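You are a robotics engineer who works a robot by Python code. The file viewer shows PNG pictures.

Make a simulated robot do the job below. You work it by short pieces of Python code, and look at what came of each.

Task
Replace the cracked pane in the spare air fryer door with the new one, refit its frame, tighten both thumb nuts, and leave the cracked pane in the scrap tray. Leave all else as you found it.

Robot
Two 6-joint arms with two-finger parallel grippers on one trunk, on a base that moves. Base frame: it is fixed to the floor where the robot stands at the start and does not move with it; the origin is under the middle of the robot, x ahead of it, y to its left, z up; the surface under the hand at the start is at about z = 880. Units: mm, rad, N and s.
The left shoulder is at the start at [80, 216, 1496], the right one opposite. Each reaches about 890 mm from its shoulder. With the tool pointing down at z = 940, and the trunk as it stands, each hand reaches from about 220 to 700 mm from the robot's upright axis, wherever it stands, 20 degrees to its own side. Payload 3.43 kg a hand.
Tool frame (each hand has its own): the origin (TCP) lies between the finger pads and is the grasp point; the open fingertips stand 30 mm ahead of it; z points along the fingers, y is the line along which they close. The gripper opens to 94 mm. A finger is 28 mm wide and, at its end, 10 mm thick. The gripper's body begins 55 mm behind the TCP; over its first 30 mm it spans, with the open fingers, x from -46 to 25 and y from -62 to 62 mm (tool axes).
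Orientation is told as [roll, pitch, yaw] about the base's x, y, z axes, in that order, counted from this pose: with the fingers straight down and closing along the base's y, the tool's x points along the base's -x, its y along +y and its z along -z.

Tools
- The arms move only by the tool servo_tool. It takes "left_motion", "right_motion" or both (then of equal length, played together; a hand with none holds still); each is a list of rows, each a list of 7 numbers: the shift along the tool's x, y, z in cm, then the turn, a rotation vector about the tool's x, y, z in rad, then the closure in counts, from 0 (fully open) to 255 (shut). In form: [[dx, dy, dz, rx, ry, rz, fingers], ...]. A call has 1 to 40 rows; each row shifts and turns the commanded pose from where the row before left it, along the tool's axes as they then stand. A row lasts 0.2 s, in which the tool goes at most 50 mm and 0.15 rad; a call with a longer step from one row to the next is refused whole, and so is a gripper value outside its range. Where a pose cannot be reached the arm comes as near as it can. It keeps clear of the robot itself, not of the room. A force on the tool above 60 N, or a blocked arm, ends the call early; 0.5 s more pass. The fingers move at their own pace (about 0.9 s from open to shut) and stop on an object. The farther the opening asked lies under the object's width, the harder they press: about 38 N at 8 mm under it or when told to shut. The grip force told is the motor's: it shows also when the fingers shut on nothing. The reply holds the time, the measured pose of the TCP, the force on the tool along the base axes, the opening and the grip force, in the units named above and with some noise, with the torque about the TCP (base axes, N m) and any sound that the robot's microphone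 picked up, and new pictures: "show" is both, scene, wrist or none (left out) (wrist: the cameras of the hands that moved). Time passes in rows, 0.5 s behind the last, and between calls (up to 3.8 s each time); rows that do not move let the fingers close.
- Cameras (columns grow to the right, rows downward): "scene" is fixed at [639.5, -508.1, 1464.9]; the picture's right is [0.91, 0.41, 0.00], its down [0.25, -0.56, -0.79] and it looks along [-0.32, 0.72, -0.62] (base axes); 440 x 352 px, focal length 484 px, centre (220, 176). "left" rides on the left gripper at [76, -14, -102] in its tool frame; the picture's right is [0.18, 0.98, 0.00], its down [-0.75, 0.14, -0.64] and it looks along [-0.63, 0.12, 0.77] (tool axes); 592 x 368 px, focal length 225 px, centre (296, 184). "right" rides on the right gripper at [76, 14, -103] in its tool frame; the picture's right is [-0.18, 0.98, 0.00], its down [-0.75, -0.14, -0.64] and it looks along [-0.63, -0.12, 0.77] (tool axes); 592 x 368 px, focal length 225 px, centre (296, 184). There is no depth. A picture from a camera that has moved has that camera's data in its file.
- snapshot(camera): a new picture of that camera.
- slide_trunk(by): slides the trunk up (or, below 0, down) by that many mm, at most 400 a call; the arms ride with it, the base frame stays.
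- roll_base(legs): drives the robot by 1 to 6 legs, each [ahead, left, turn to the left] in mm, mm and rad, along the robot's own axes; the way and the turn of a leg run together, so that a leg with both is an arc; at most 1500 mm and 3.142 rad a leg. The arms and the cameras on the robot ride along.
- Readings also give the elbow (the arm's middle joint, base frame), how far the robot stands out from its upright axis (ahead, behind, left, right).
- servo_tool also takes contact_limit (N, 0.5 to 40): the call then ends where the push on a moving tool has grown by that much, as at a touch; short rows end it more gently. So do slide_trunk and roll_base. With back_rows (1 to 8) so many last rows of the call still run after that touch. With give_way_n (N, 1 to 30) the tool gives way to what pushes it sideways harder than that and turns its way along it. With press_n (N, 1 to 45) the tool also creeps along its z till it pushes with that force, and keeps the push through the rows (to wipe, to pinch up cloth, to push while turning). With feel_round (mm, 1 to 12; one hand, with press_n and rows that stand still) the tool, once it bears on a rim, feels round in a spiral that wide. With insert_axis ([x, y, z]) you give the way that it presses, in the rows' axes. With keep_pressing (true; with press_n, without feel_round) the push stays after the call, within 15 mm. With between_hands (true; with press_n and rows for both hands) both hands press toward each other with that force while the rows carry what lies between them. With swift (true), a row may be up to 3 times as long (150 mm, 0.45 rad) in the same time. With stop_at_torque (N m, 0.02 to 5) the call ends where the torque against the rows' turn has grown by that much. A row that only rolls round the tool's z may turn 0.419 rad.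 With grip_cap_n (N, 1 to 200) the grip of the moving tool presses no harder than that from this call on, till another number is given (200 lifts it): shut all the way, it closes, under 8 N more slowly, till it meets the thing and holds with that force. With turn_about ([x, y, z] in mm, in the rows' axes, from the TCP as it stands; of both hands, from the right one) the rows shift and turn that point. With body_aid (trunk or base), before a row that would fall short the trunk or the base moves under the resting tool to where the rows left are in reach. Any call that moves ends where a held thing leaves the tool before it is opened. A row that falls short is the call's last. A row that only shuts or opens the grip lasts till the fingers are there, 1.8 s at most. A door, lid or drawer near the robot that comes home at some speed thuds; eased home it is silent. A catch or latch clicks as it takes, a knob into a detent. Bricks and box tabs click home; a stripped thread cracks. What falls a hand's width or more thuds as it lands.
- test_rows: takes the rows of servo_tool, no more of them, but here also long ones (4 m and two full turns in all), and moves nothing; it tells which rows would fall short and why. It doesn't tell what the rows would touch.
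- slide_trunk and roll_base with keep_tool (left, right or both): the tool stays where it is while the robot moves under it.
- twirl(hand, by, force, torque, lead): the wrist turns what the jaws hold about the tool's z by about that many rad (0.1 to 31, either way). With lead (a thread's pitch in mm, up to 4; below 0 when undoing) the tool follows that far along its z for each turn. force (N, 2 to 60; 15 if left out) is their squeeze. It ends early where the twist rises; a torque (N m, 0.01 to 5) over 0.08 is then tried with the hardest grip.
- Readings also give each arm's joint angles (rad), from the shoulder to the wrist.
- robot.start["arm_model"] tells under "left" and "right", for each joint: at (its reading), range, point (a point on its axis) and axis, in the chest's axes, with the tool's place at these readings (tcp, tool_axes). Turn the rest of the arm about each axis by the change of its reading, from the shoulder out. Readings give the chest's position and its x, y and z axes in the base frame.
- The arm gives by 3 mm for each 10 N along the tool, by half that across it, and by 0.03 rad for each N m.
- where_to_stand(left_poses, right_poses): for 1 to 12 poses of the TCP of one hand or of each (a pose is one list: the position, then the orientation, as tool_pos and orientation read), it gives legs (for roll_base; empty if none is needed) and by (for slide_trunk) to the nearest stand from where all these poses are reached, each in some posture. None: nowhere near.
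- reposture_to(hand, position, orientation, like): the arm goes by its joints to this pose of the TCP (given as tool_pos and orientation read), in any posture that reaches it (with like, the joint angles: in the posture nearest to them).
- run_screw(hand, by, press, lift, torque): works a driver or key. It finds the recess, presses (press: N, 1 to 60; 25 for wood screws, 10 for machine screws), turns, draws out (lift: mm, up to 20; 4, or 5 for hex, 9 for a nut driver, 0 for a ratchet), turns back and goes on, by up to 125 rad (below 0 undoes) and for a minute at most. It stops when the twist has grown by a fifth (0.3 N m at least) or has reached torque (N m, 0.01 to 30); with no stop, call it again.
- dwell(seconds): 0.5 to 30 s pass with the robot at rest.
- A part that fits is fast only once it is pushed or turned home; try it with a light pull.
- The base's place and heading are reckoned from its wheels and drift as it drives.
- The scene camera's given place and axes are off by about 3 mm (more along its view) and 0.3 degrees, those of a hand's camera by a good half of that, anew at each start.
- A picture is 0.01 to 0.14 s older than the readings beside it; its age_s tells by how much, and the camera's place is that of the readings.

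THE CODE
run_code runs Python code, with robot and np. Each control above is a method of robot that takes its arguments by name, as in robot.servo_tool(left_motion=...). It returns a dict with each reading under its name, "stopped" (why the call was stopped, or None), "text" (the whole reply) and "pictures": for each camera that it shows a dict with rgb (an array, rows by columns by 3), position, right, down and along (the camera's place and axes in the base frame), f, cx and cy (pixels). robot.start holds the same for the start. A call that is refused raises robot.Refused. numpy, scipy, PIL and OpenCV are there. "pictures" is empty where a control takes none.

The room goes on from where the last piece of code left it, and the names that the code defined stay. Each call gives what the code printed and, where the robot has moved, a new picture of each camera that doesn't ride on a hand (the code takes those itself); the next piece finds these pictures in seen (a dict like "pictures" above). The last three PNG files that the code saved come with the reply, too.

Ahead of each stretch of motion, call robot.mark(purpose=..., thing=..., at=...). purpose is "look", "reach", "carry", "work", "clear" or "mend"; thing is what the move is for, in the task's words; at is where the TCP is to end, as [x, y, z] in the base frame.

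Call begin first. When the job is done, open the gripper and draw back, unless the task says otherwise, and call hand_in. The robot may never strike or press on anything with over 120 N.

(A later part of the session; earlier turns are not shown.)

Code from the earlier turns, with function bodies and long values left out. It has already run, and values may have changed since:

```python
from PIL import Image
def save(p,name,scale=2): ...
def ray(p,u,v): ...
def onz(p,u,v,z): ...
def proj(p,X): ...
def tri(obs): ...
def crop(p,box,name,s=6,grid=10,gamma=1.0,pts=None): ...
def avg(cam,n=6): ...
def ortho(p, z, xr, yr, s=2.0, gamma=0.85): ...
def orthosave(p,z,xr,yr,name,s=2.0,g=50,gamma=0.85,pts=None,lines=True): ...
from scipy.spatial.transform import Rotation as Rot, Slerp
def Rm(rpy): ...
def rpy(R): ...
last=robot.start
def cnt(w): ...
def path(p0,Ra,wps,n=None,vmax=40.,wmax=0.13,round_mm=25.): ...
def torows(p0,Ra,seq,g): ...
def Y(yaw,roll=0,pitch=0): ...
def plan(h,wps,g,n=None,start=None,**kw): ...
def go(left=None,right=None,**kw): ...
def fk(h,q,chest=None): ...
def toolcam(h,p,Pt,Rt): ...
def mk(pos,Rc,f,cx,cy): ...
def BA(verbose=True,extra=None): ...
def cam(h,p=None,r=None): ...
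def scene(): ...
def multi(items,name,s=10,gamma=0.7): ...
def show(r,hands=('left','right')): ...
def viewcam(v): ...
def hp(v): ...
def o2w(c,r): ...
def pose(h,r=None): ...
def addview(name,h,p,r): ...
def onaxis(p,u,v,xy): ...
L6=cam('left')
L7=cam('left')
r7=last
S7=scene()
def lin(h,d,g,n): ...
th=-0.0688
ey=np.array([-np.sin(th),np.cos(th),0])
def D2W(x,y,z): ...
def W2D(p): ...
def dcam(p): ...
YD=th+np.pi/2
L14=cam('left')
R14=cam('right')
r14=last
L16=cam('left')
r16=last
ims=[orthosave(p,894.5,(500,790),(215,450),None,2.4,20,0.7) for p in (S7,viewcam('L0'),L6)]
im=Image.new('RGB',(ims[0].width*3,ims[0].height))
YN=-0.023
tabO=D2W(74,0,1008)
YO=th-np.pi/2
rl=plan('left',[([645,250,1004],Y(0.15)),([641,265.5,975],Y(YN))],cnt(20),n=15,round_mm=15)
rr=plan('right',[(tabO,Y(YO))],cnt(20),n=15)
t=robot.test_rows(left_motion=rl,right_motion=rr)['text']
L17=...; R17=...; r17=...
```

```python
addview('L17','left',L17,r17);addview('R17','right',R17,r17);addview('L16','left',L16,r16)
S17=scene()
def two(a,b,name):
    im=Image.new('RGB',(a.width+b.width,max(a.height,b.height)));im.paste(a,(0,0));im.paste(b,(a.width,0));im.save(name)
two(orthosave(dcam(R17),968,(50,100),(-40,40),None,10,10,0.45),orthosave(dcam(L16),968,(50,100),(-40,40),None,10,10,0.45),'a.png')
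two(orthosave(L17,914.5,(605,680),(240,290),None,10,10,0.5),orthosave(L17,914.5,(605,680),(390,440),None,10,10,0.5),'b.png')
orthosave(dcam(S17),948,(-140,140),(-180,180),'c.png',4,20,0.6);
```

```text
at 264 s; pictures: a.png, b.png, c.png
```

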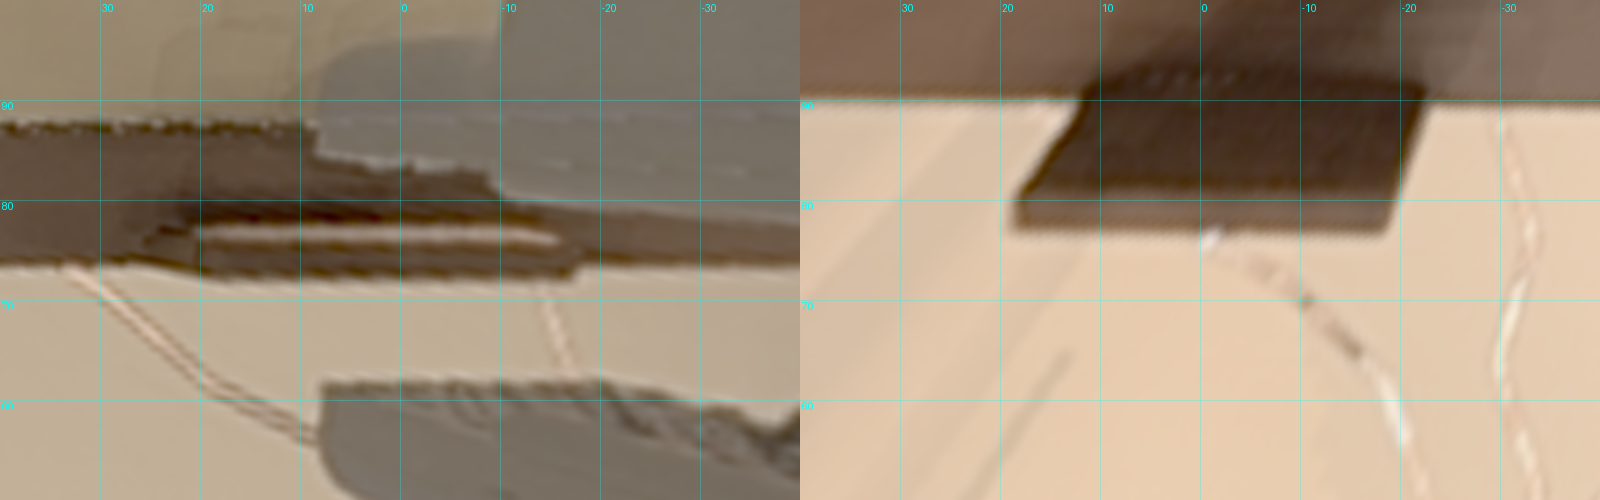

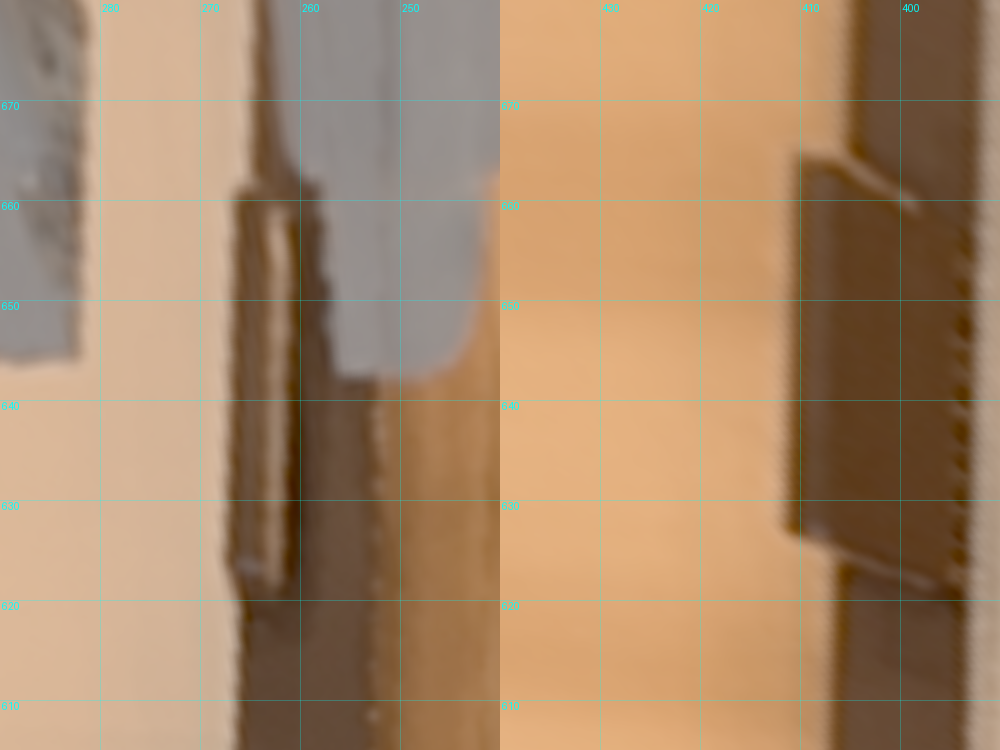

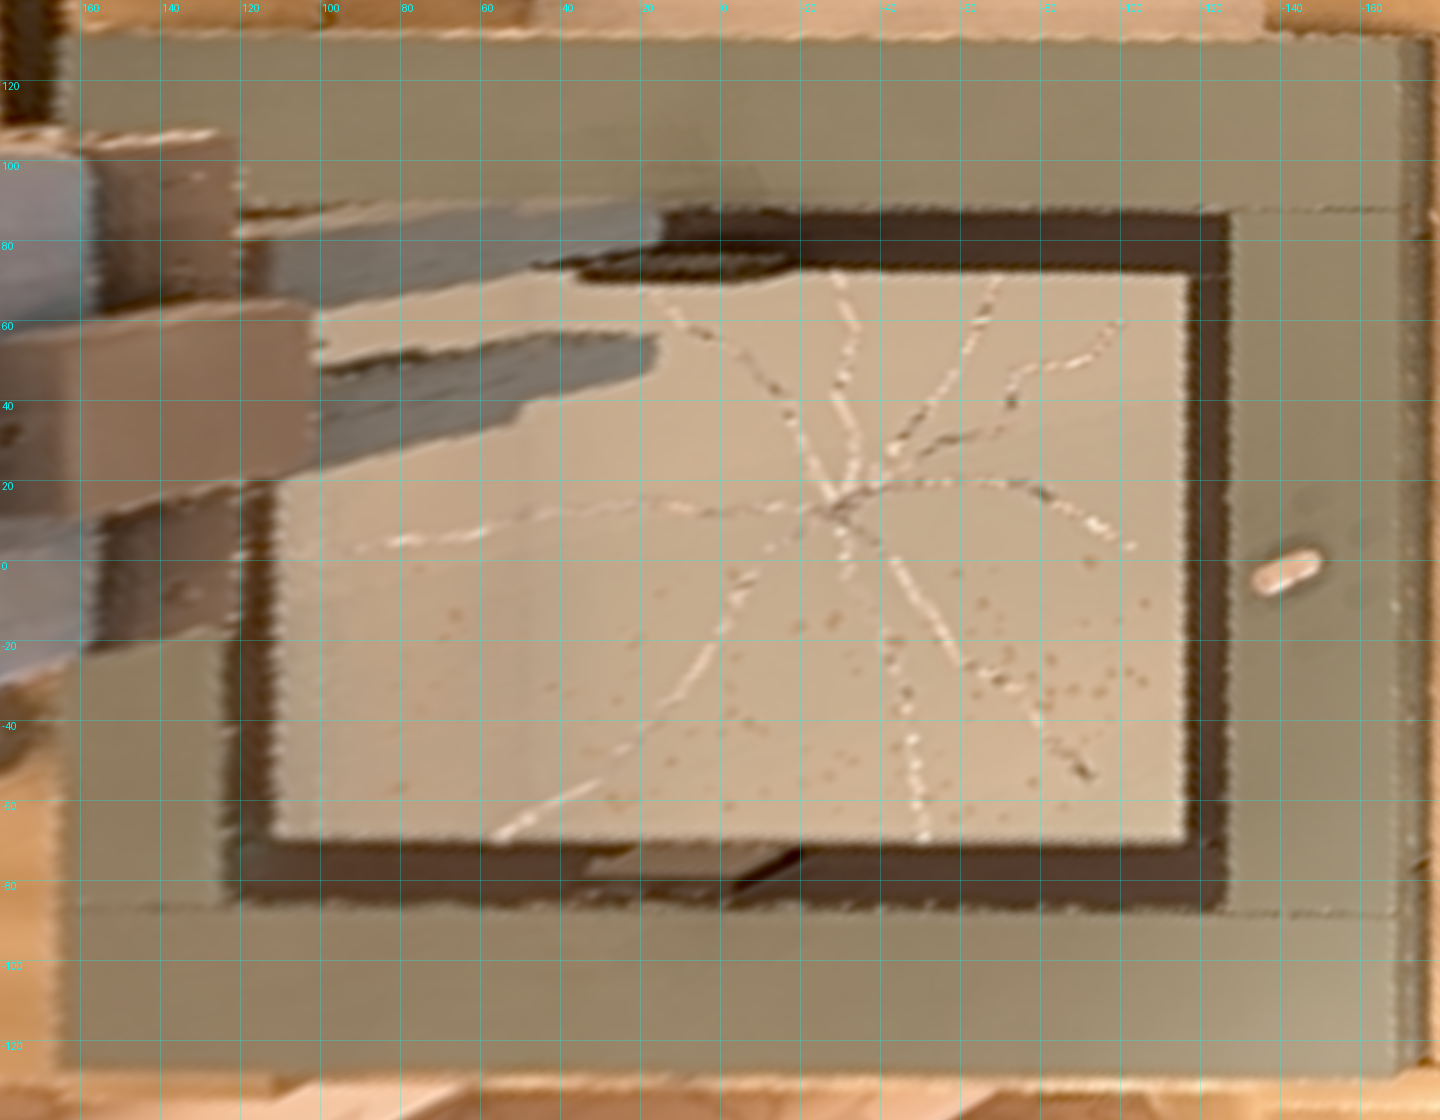

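```python
g=D2W(73.8,-0.5,979.8)
go(right=plan('right',[(g,Y(YO))],cnt(20),n=4))
R18=cam('right');r18=last
crop(R18,(220,60,380,220),'a.png',6,10,0.5,pts=[D2W(73.8,y,964.5) for y in (-20,-10,0,10,20)])
```

```text
t 265.4 stopped: None chest [-0.7, -0.9, 1435.9]
  right [577.4, 35.8, 979.5] [-0.002, 0.004, -1.638] F [-0.4, -0.2, 2.2] M [-0.05, 0.0, 0.01] open 20.0 grip 0.0
  | right joints allow a turn about the tool's z of: [0.873, -5.061]
  fk right [576.5  35.1 979.5] [-0.002  0.004 -1.637]
at 265 s; pictures: scene, a.png
```

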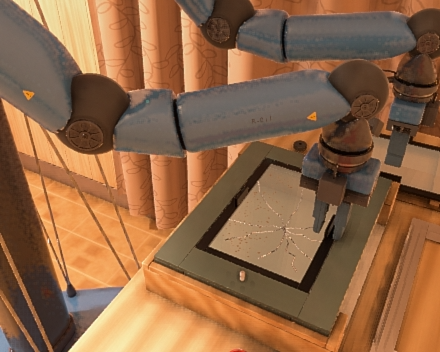

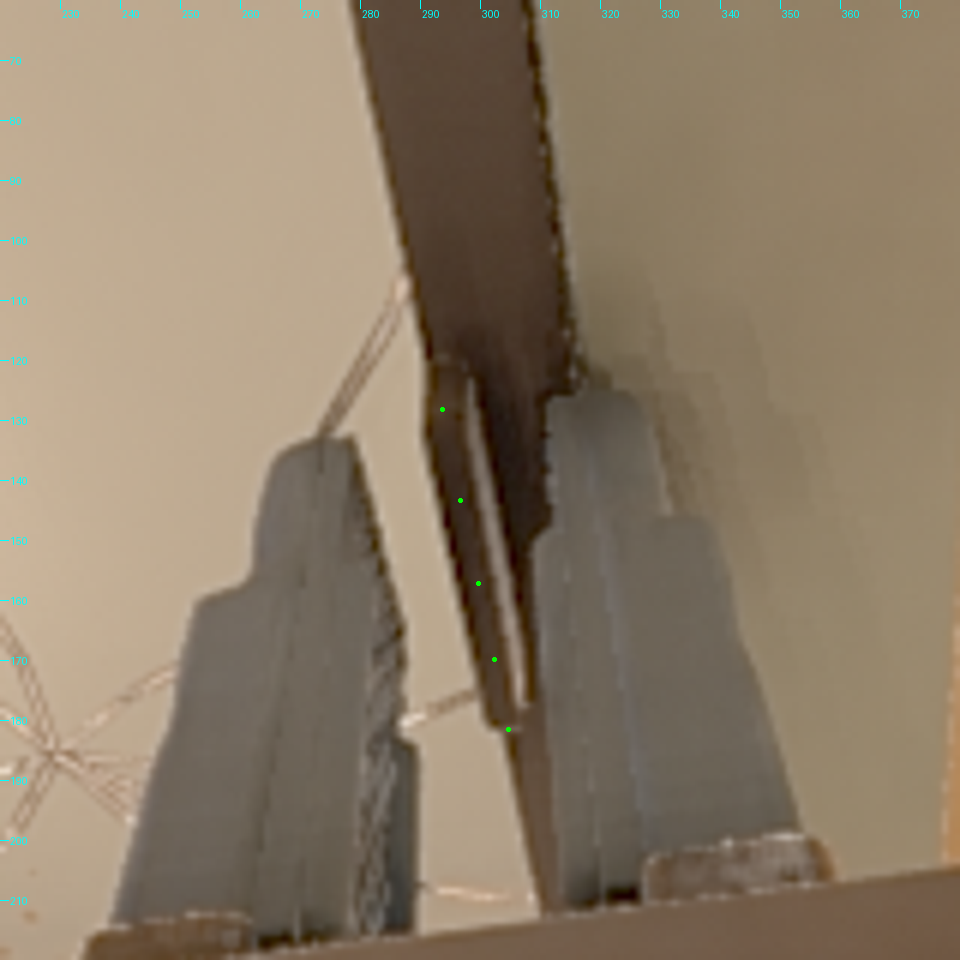

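```python
addview('R18','right',R18,r18)
go(right=[[0,0,-0.07,0,0,0,255],[0]*6+[255]])
OLDGRIP=pose('right');R19=cam('right');r19=last
robot.mark(purpose='carry',thing='cracked pane',at=[655,-221,920])
p,A=pose('right')
# lift 12 mm, tipping back a little against the sag
go(right=plan('right',[(p+[0,0,12],Rot.from_rotvec(0.015*ey).as_matrix()@A)],255,n=5)+[[0]*6+[255]]*2)
print(last.get('right_mean force'))
R20=cam('right');r20=last;S20=scene()
crop(S20,(160,120,410,345),'a.png',5,20,0.7)
multi([(R19,(60,0,400,240)),(R20,(60,0,400,240))],'b.png',2,0.6)
```

```text
t 266.3 stopped: None chest [-0.1, -0.0, 1437.3]
  right [577.7, 35.8, 979.4] [-0.002, 0.004, -1.641] F [-0.1, 0.3, 2.0] M [0.01, -0.04, -0.08] open 4.3 grip 38.7
  | right joints allow a turn about the tool's z of: [0.873, -5.061]
  fk right [577.1  35.4 980.6] [-0.001  0.003 -1.641]
t 268.4 stopped: None chest [0.9, 0.1, 1435.5]
  right [577.2, 35.8, 991.1] [-0.02, 0.002, -1.641] F [0.3, -0.3, -2.3] M [-0.01, -0.3, 0.0] open 4.3 grip 38.1
  | right joints allow a turn about the tool's z of: [0.873, -5.061]
  fk right [577.1  35.4 991.7] [-0.019  0.001 -1.641]
[0.07, 0.04, -3.33]
at 268 s; pictures: scene, a.png, b.png
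```

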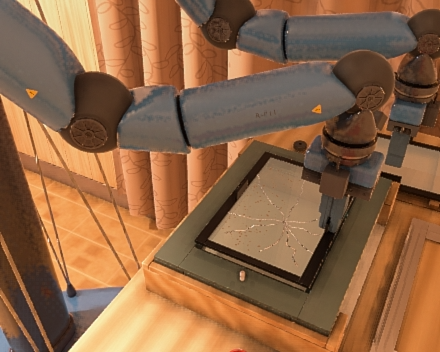

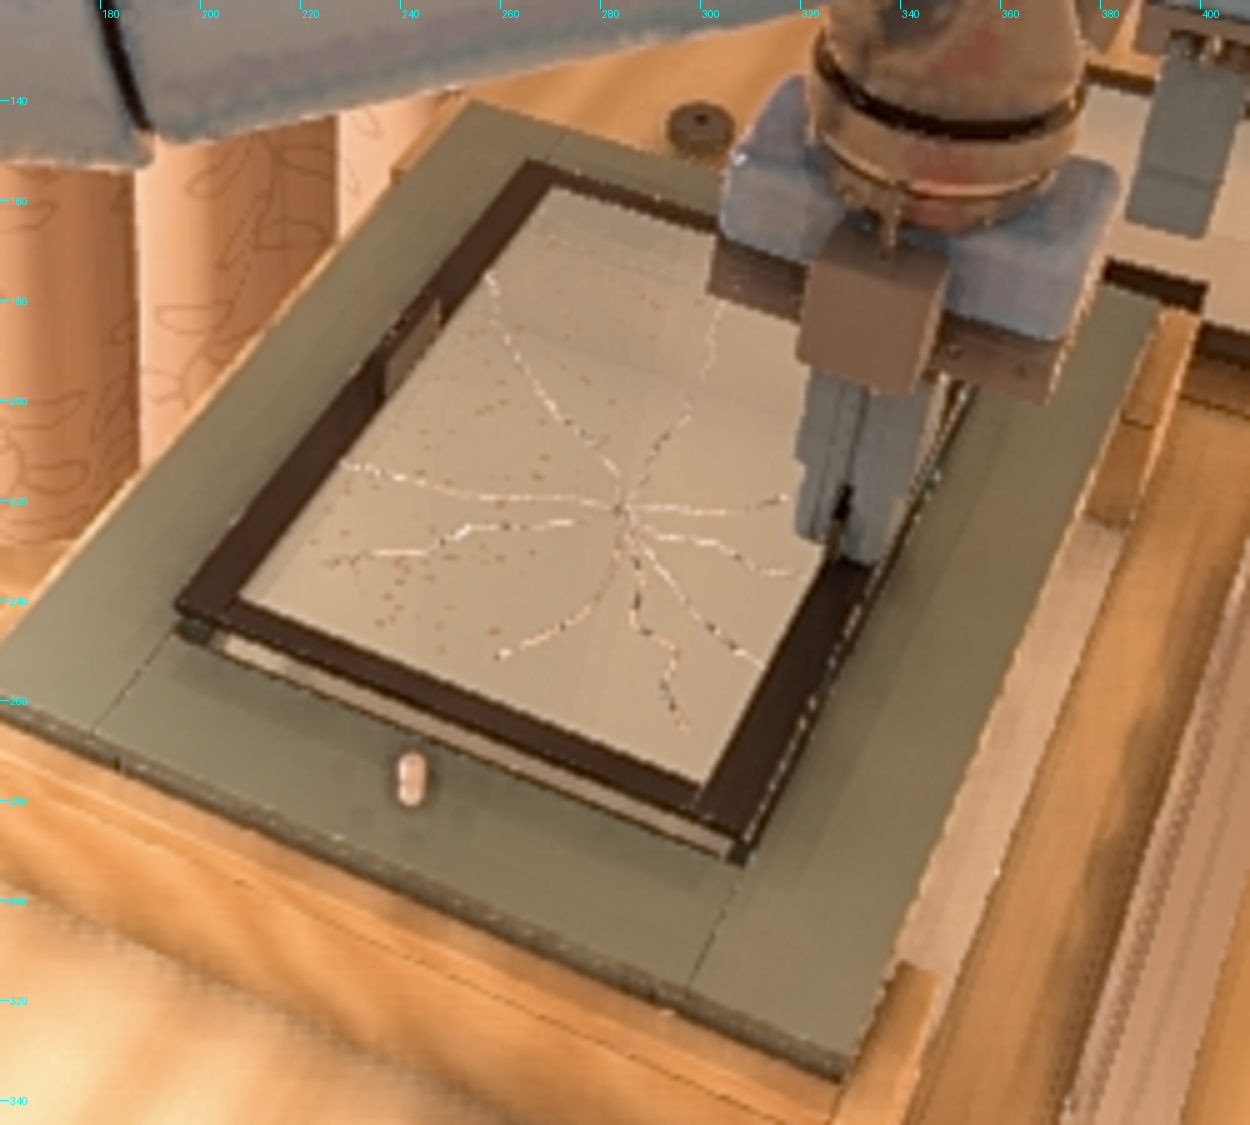

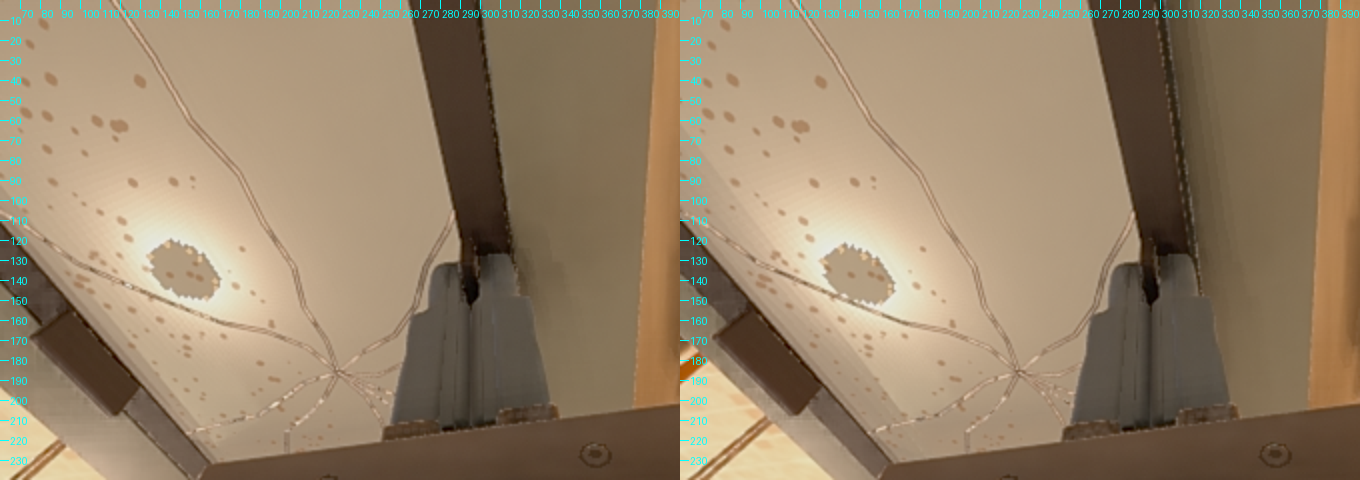

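```python
p,A=pose('right');YT=-0.032
tilt=-0.012
rr=plan('right',[([p[0],p[1],1018],Y(YO+0.03,roll=tilt)),([657.4,-221,1018],Y(YT,roll=tilt)),([657.4,-221,931],Y(YT,roll=tilt))],255,n=24,round_mm=16)
rl=[[0]*6+[cnt(20)]]*17+plan('left',[([643.2,265.4,928.5],Y(YN))],cnt(20),n=7)
t=robot.test_rows(left_motion=rl,right_motion=rr)['text'];print(t,np.abs(np.array(rr)).max(0))
if t.startswith('every'):
    go(rl,rr)
    L21=cam('left');R21=cam('right');r21=last;S21=scene()
    save(R21,'a.png');crop(L21,(220,60,380,220),'b.png',6,10,0.5,pts=[[643.2+x,265.4-0.023*x,911] for x in (-20,-10,0,10,20)])
```

```text
every row is in reach [  1.506   1.325   2.718   0.004   0.001   0.088 255.   ]
t 273.9 stopped: None chest [0.8, -0.2, 1435.5]
  left [642.5, 265.2, 928.6] [-0.002, -0.003, -0.025] F [0.1, 1.2, 0.8] M [0.01, -0.01, 0.01] open 19.6 grip 0.0
  right [656.9, -220.2, 932.2] [-0.012, 0.004, -0.032] F [-0.3, -0.8, -3.2] M [0.29, -0.05, 0.01] open 4.3 grip 38.1
  | left joints allow a turn about the tool's z of: [2.793, -2.967]
  | right joints allow a turn about the tool's z of: [2.967, -2.967]
  fk left [642.9 264.6 928.5] [-0.002 -0.004 -0.025]
  fk right [ 656.7 -220.7  932.4] [-0.012  0.003 -0.031]
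at 274 s; pictures: scene, a.png, b.png
```

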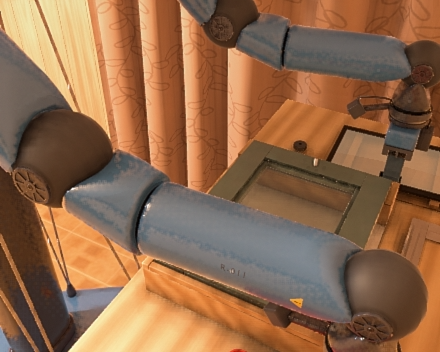

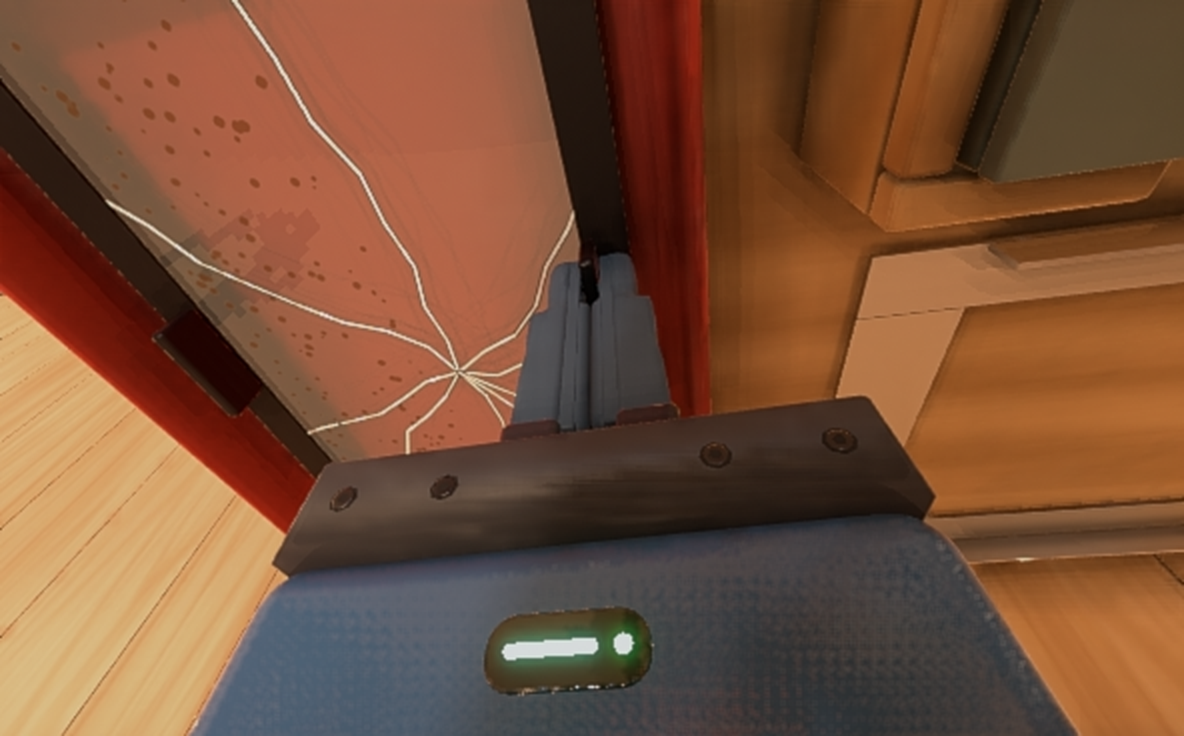

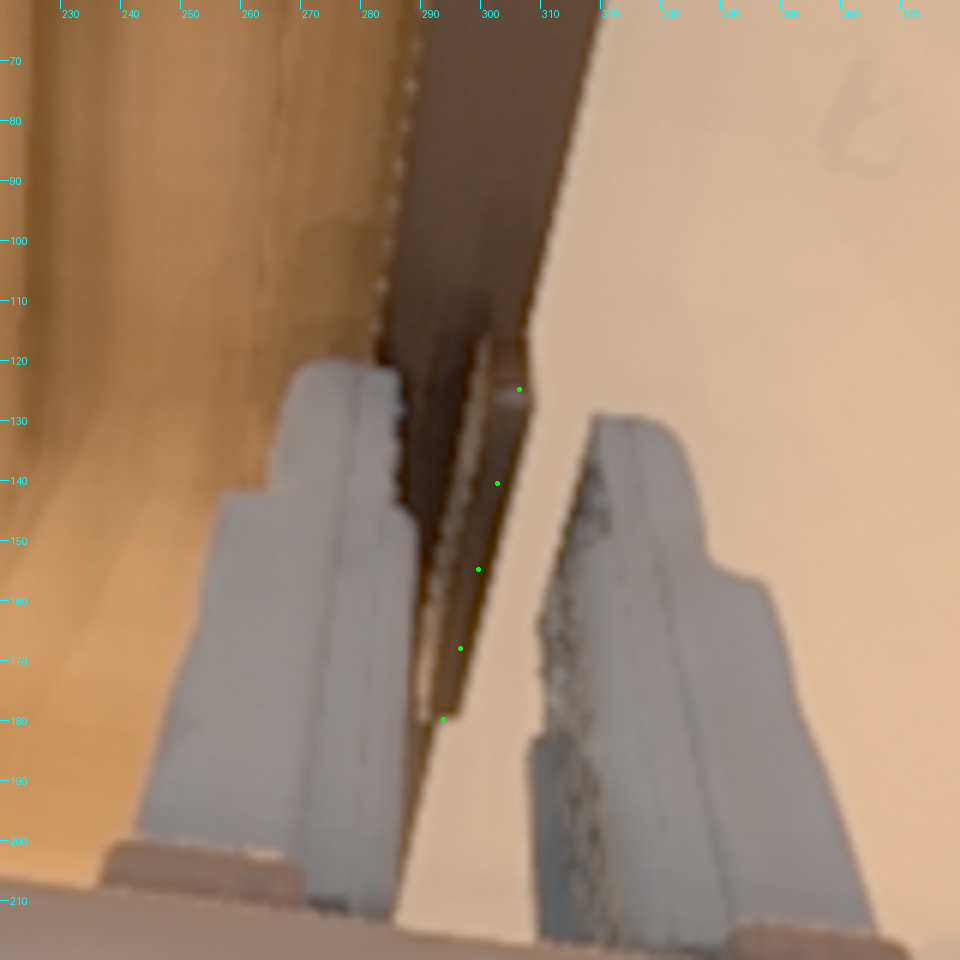

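```python
addview('L21','left',L21,r21)
p,A=pose('right')
go(right=plan('right',[(p+[0,0,-16],Y(YT,roll=-0.004))],255,n=6),contact_limit=4)
R22=cam('right');r22=last
save(R22,'a.png');crop(S21,(190,130,410,300),'b.png',6,20,0.7)
```

```text
t 275.5 stopped: stopped in row 6 (right hand): the force on the tool changed by as much as was asked; the commanded pose now lies on the row's line, as far along as the tool got chest [0.6, -0.6, 1435.2]
  right [655.9, -221.6, 920.3] [-0.007, 0.0, -0.031] F [1.0, 0.0, -3.2] M [0.21, 0.07, -0.02] open 4.3 grip 38.0
  | right joints allow a turn about the tool's z of: [2.967, -2.967]
  | stopped in row 6 (right hand): the force on the tool changed by as much as was asked; the commanded pose now lies on the row's line, as far along as the tool got
  fk right [ 656.3 -222.3  920.4] [-0.007 -0.001 -0.032]
at 276 s; pictures: scene, a.png, b.png
```

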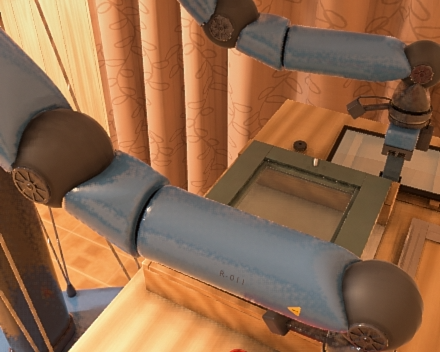

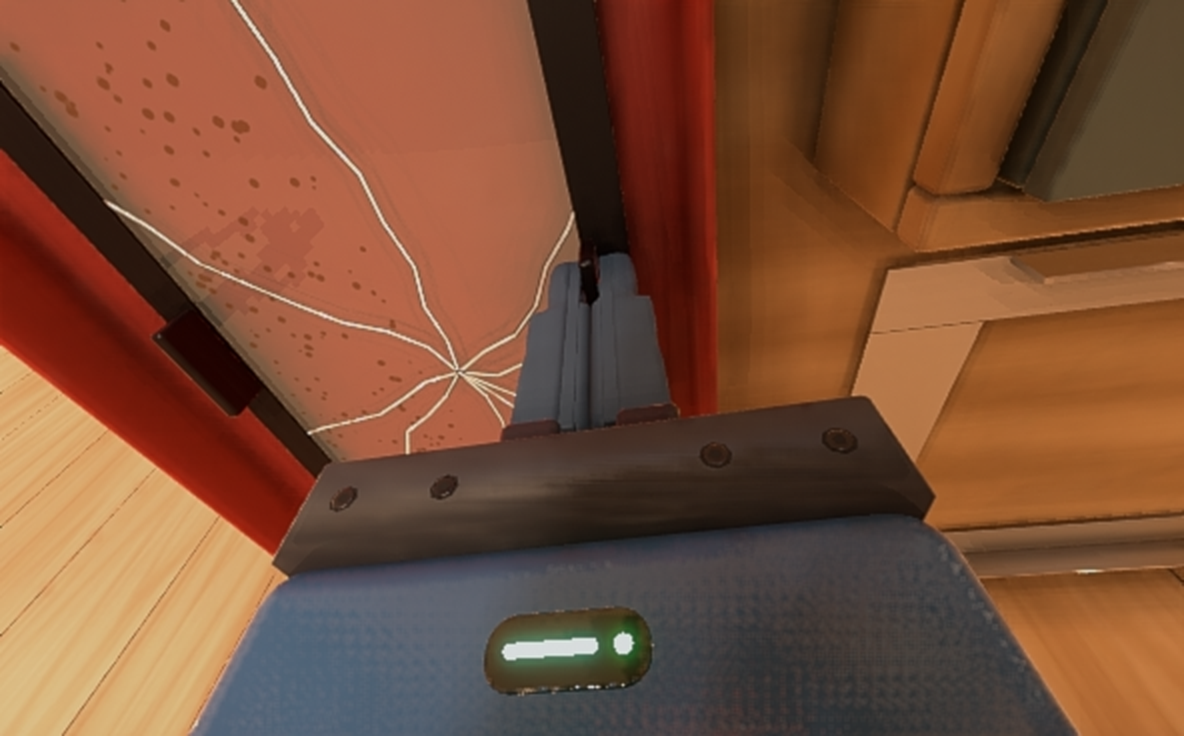

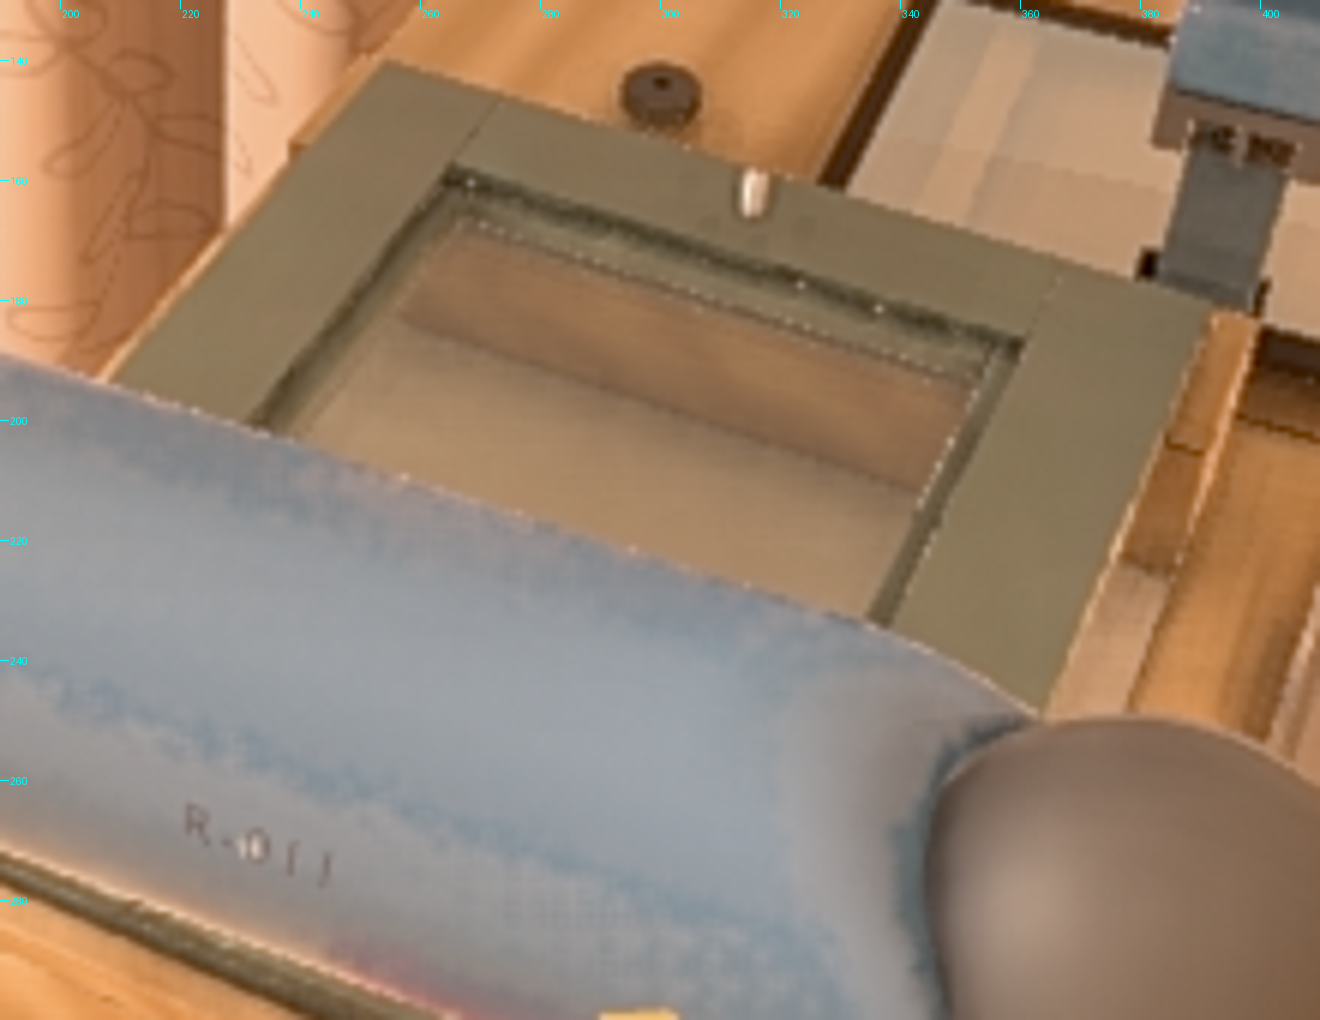

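```python
robot.mark(purpose='clear',thing='cracked pane',at=[656,-222,950])
go([[0,0,0.1,0,0,0,cnt(20)],[0]*6+[255]],[[0,0,0.1,0,0,0,255],[0]*6+[cnt(16)]])
L23=cam('left');R23=cam('right');r23=last;NEWGRIP=pose('left')
multi([(L23,(220,60,380,220)),(R23,(220,60,380,220))],'a.png',5,0.5)
```

```text
t 276.4 stopped: None chest [0.2, -1.0, 1436.4]
  left [642.1, 263.9, 928.4] [-0.002, -0.002, -0.025] F [0.4, -1.1, 0.7] M [0.08, -0.03, 0.03] open 4.6 grip 38.5
  right [656.8, -222.3, 919.4] [-0.005, 0.001, -0.031] F [-0.8, -1.2, 1.3] M [-0.02, 0.03, 0.03] open 15.4 grip 0.0
  | left joints allow a turn about the tool's z of: [2.793, -2.967]
  | right joints allow a turn about the tool's z of: [2.967, -2.967]
  fk left [642.3 263.6 928.6] [-0.002 -0.002 -0.025]
  fk right [ 656.9 -222.6  920.3] [-0.005 -0.001 -0.031]
at 276 s; pictures: scene, a.png
```

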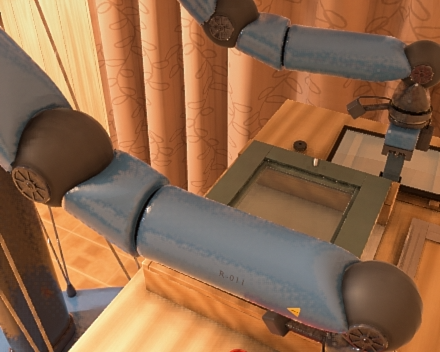

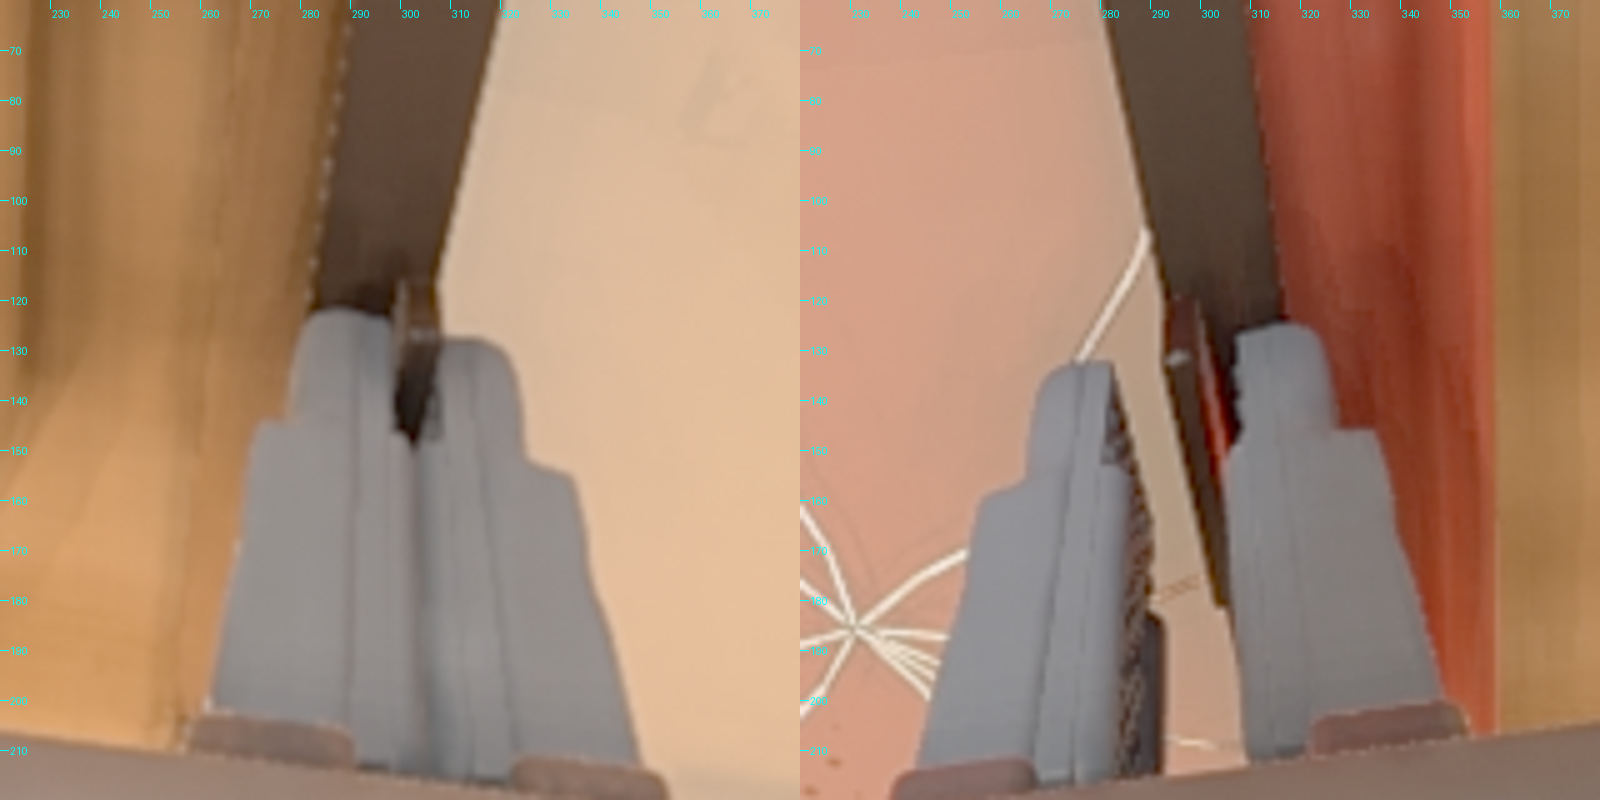

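```python
addview('L23','left',L23,r23)
p,A=pose('left');pr,Ar=pose('right')
tl=0.006
seat=D2W(73.8,0,994)
robot.mark(purpose='carry',thing='new pane',at=list(map(float,D2W(73.8,0,982))))
rl=plan('left',[(p+[0,0,22],Y(YN,roll=0.012))],255,n=5)
rr=plan('right',[(pr+[0,0,29],Ar)],cnt(16),n=5)
go(rl,rr)
L24=cam('left');r24=last;S24=scene()
multi([(L23,(250,0,592,240)),(L24,(250,0,592,240))],'a.png',2,0.6)
```

```text
t 278.0 stopped: None chest [1.3, 0.8, 1435.9]
  left [642.8, 265.0, 949.5] [0.005, -0.004, -0.022] F [-0.6, -0.4, -3.5] M [-0.28, -0.03, 0.02] open 4.6 grip 38.1
  right [655.8, -220.9, 948.1] [-0.006, -0.001, -0.032] F [-0.7, 0.4, 0.2] M [-0.02, 0.04, -0.01] open 15.5 grip 0.1
  | left joints allow a turn about the tool's z of: [2.793, -2.967]
  | right joints allow a turn about the tool's z of: [2.967, -2.967]
  fk left [642.6 265.4 949.4] [ 0.005 -0.004 -0.022]
  fk right [ 656.4 -220.6  948.3] [-0.007 -0.001 -0.031]
at 278 s; pictures: scene, a.png
```

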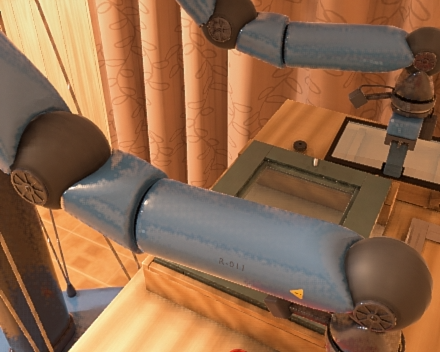

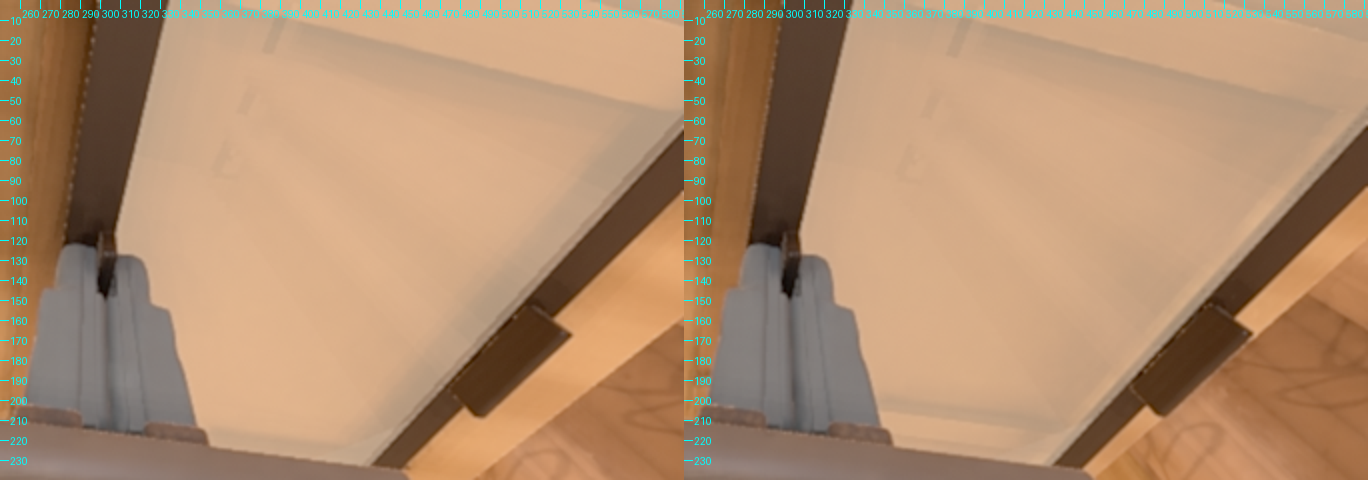

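```python
p,A=pose('left');tl=0.010
rl=plan('left',[([p[0],p[1],1018],Y(YN+0.02,roll=tl)),([seat[0],seat[1],1018],Y(YD,roll=tl)),(seat,Y(YD,roll=tl))],255,n=22,round_mm=14)
t=robot.test_rows(left_motion=rl)['text'];print(t,np.abs(np.array(rl)).max(0))
if t.startswith('every'):
    go(rl)
    L25=cam('left');R25=cam('right');r25=last;S25=scene()
    print(W2D(pose('left')[0]))
    crop(L25,(0,0,592,260),'a.png',3,20,0.6);crop(S25,(190,110,410,280),'b.png',6,20,0.7)
```

```text
every row is in reach [  1.427   1.353   2.792   0.002   0.002   0.09  255.   ]
t 283.2 stopped: None chest [1.2, 0.4, 1435.9]
  left [577.5, 34.9, 991.9] [0.01, -0.008, 1.5] F [-0.4, -0.2, -3.6] M [0.0, -0.27, 0.0] open 4.6 grip 37.9
  | left joints allow a turn about the tool's z of: [4.712, -1.047]
  fk left [577.5  35.4 992.1] [ 0.011 -0.007  1.5  ]
[ 73.984  -0.914 992.071]
at 283 s; pictures: scene, a.png, b.png
```

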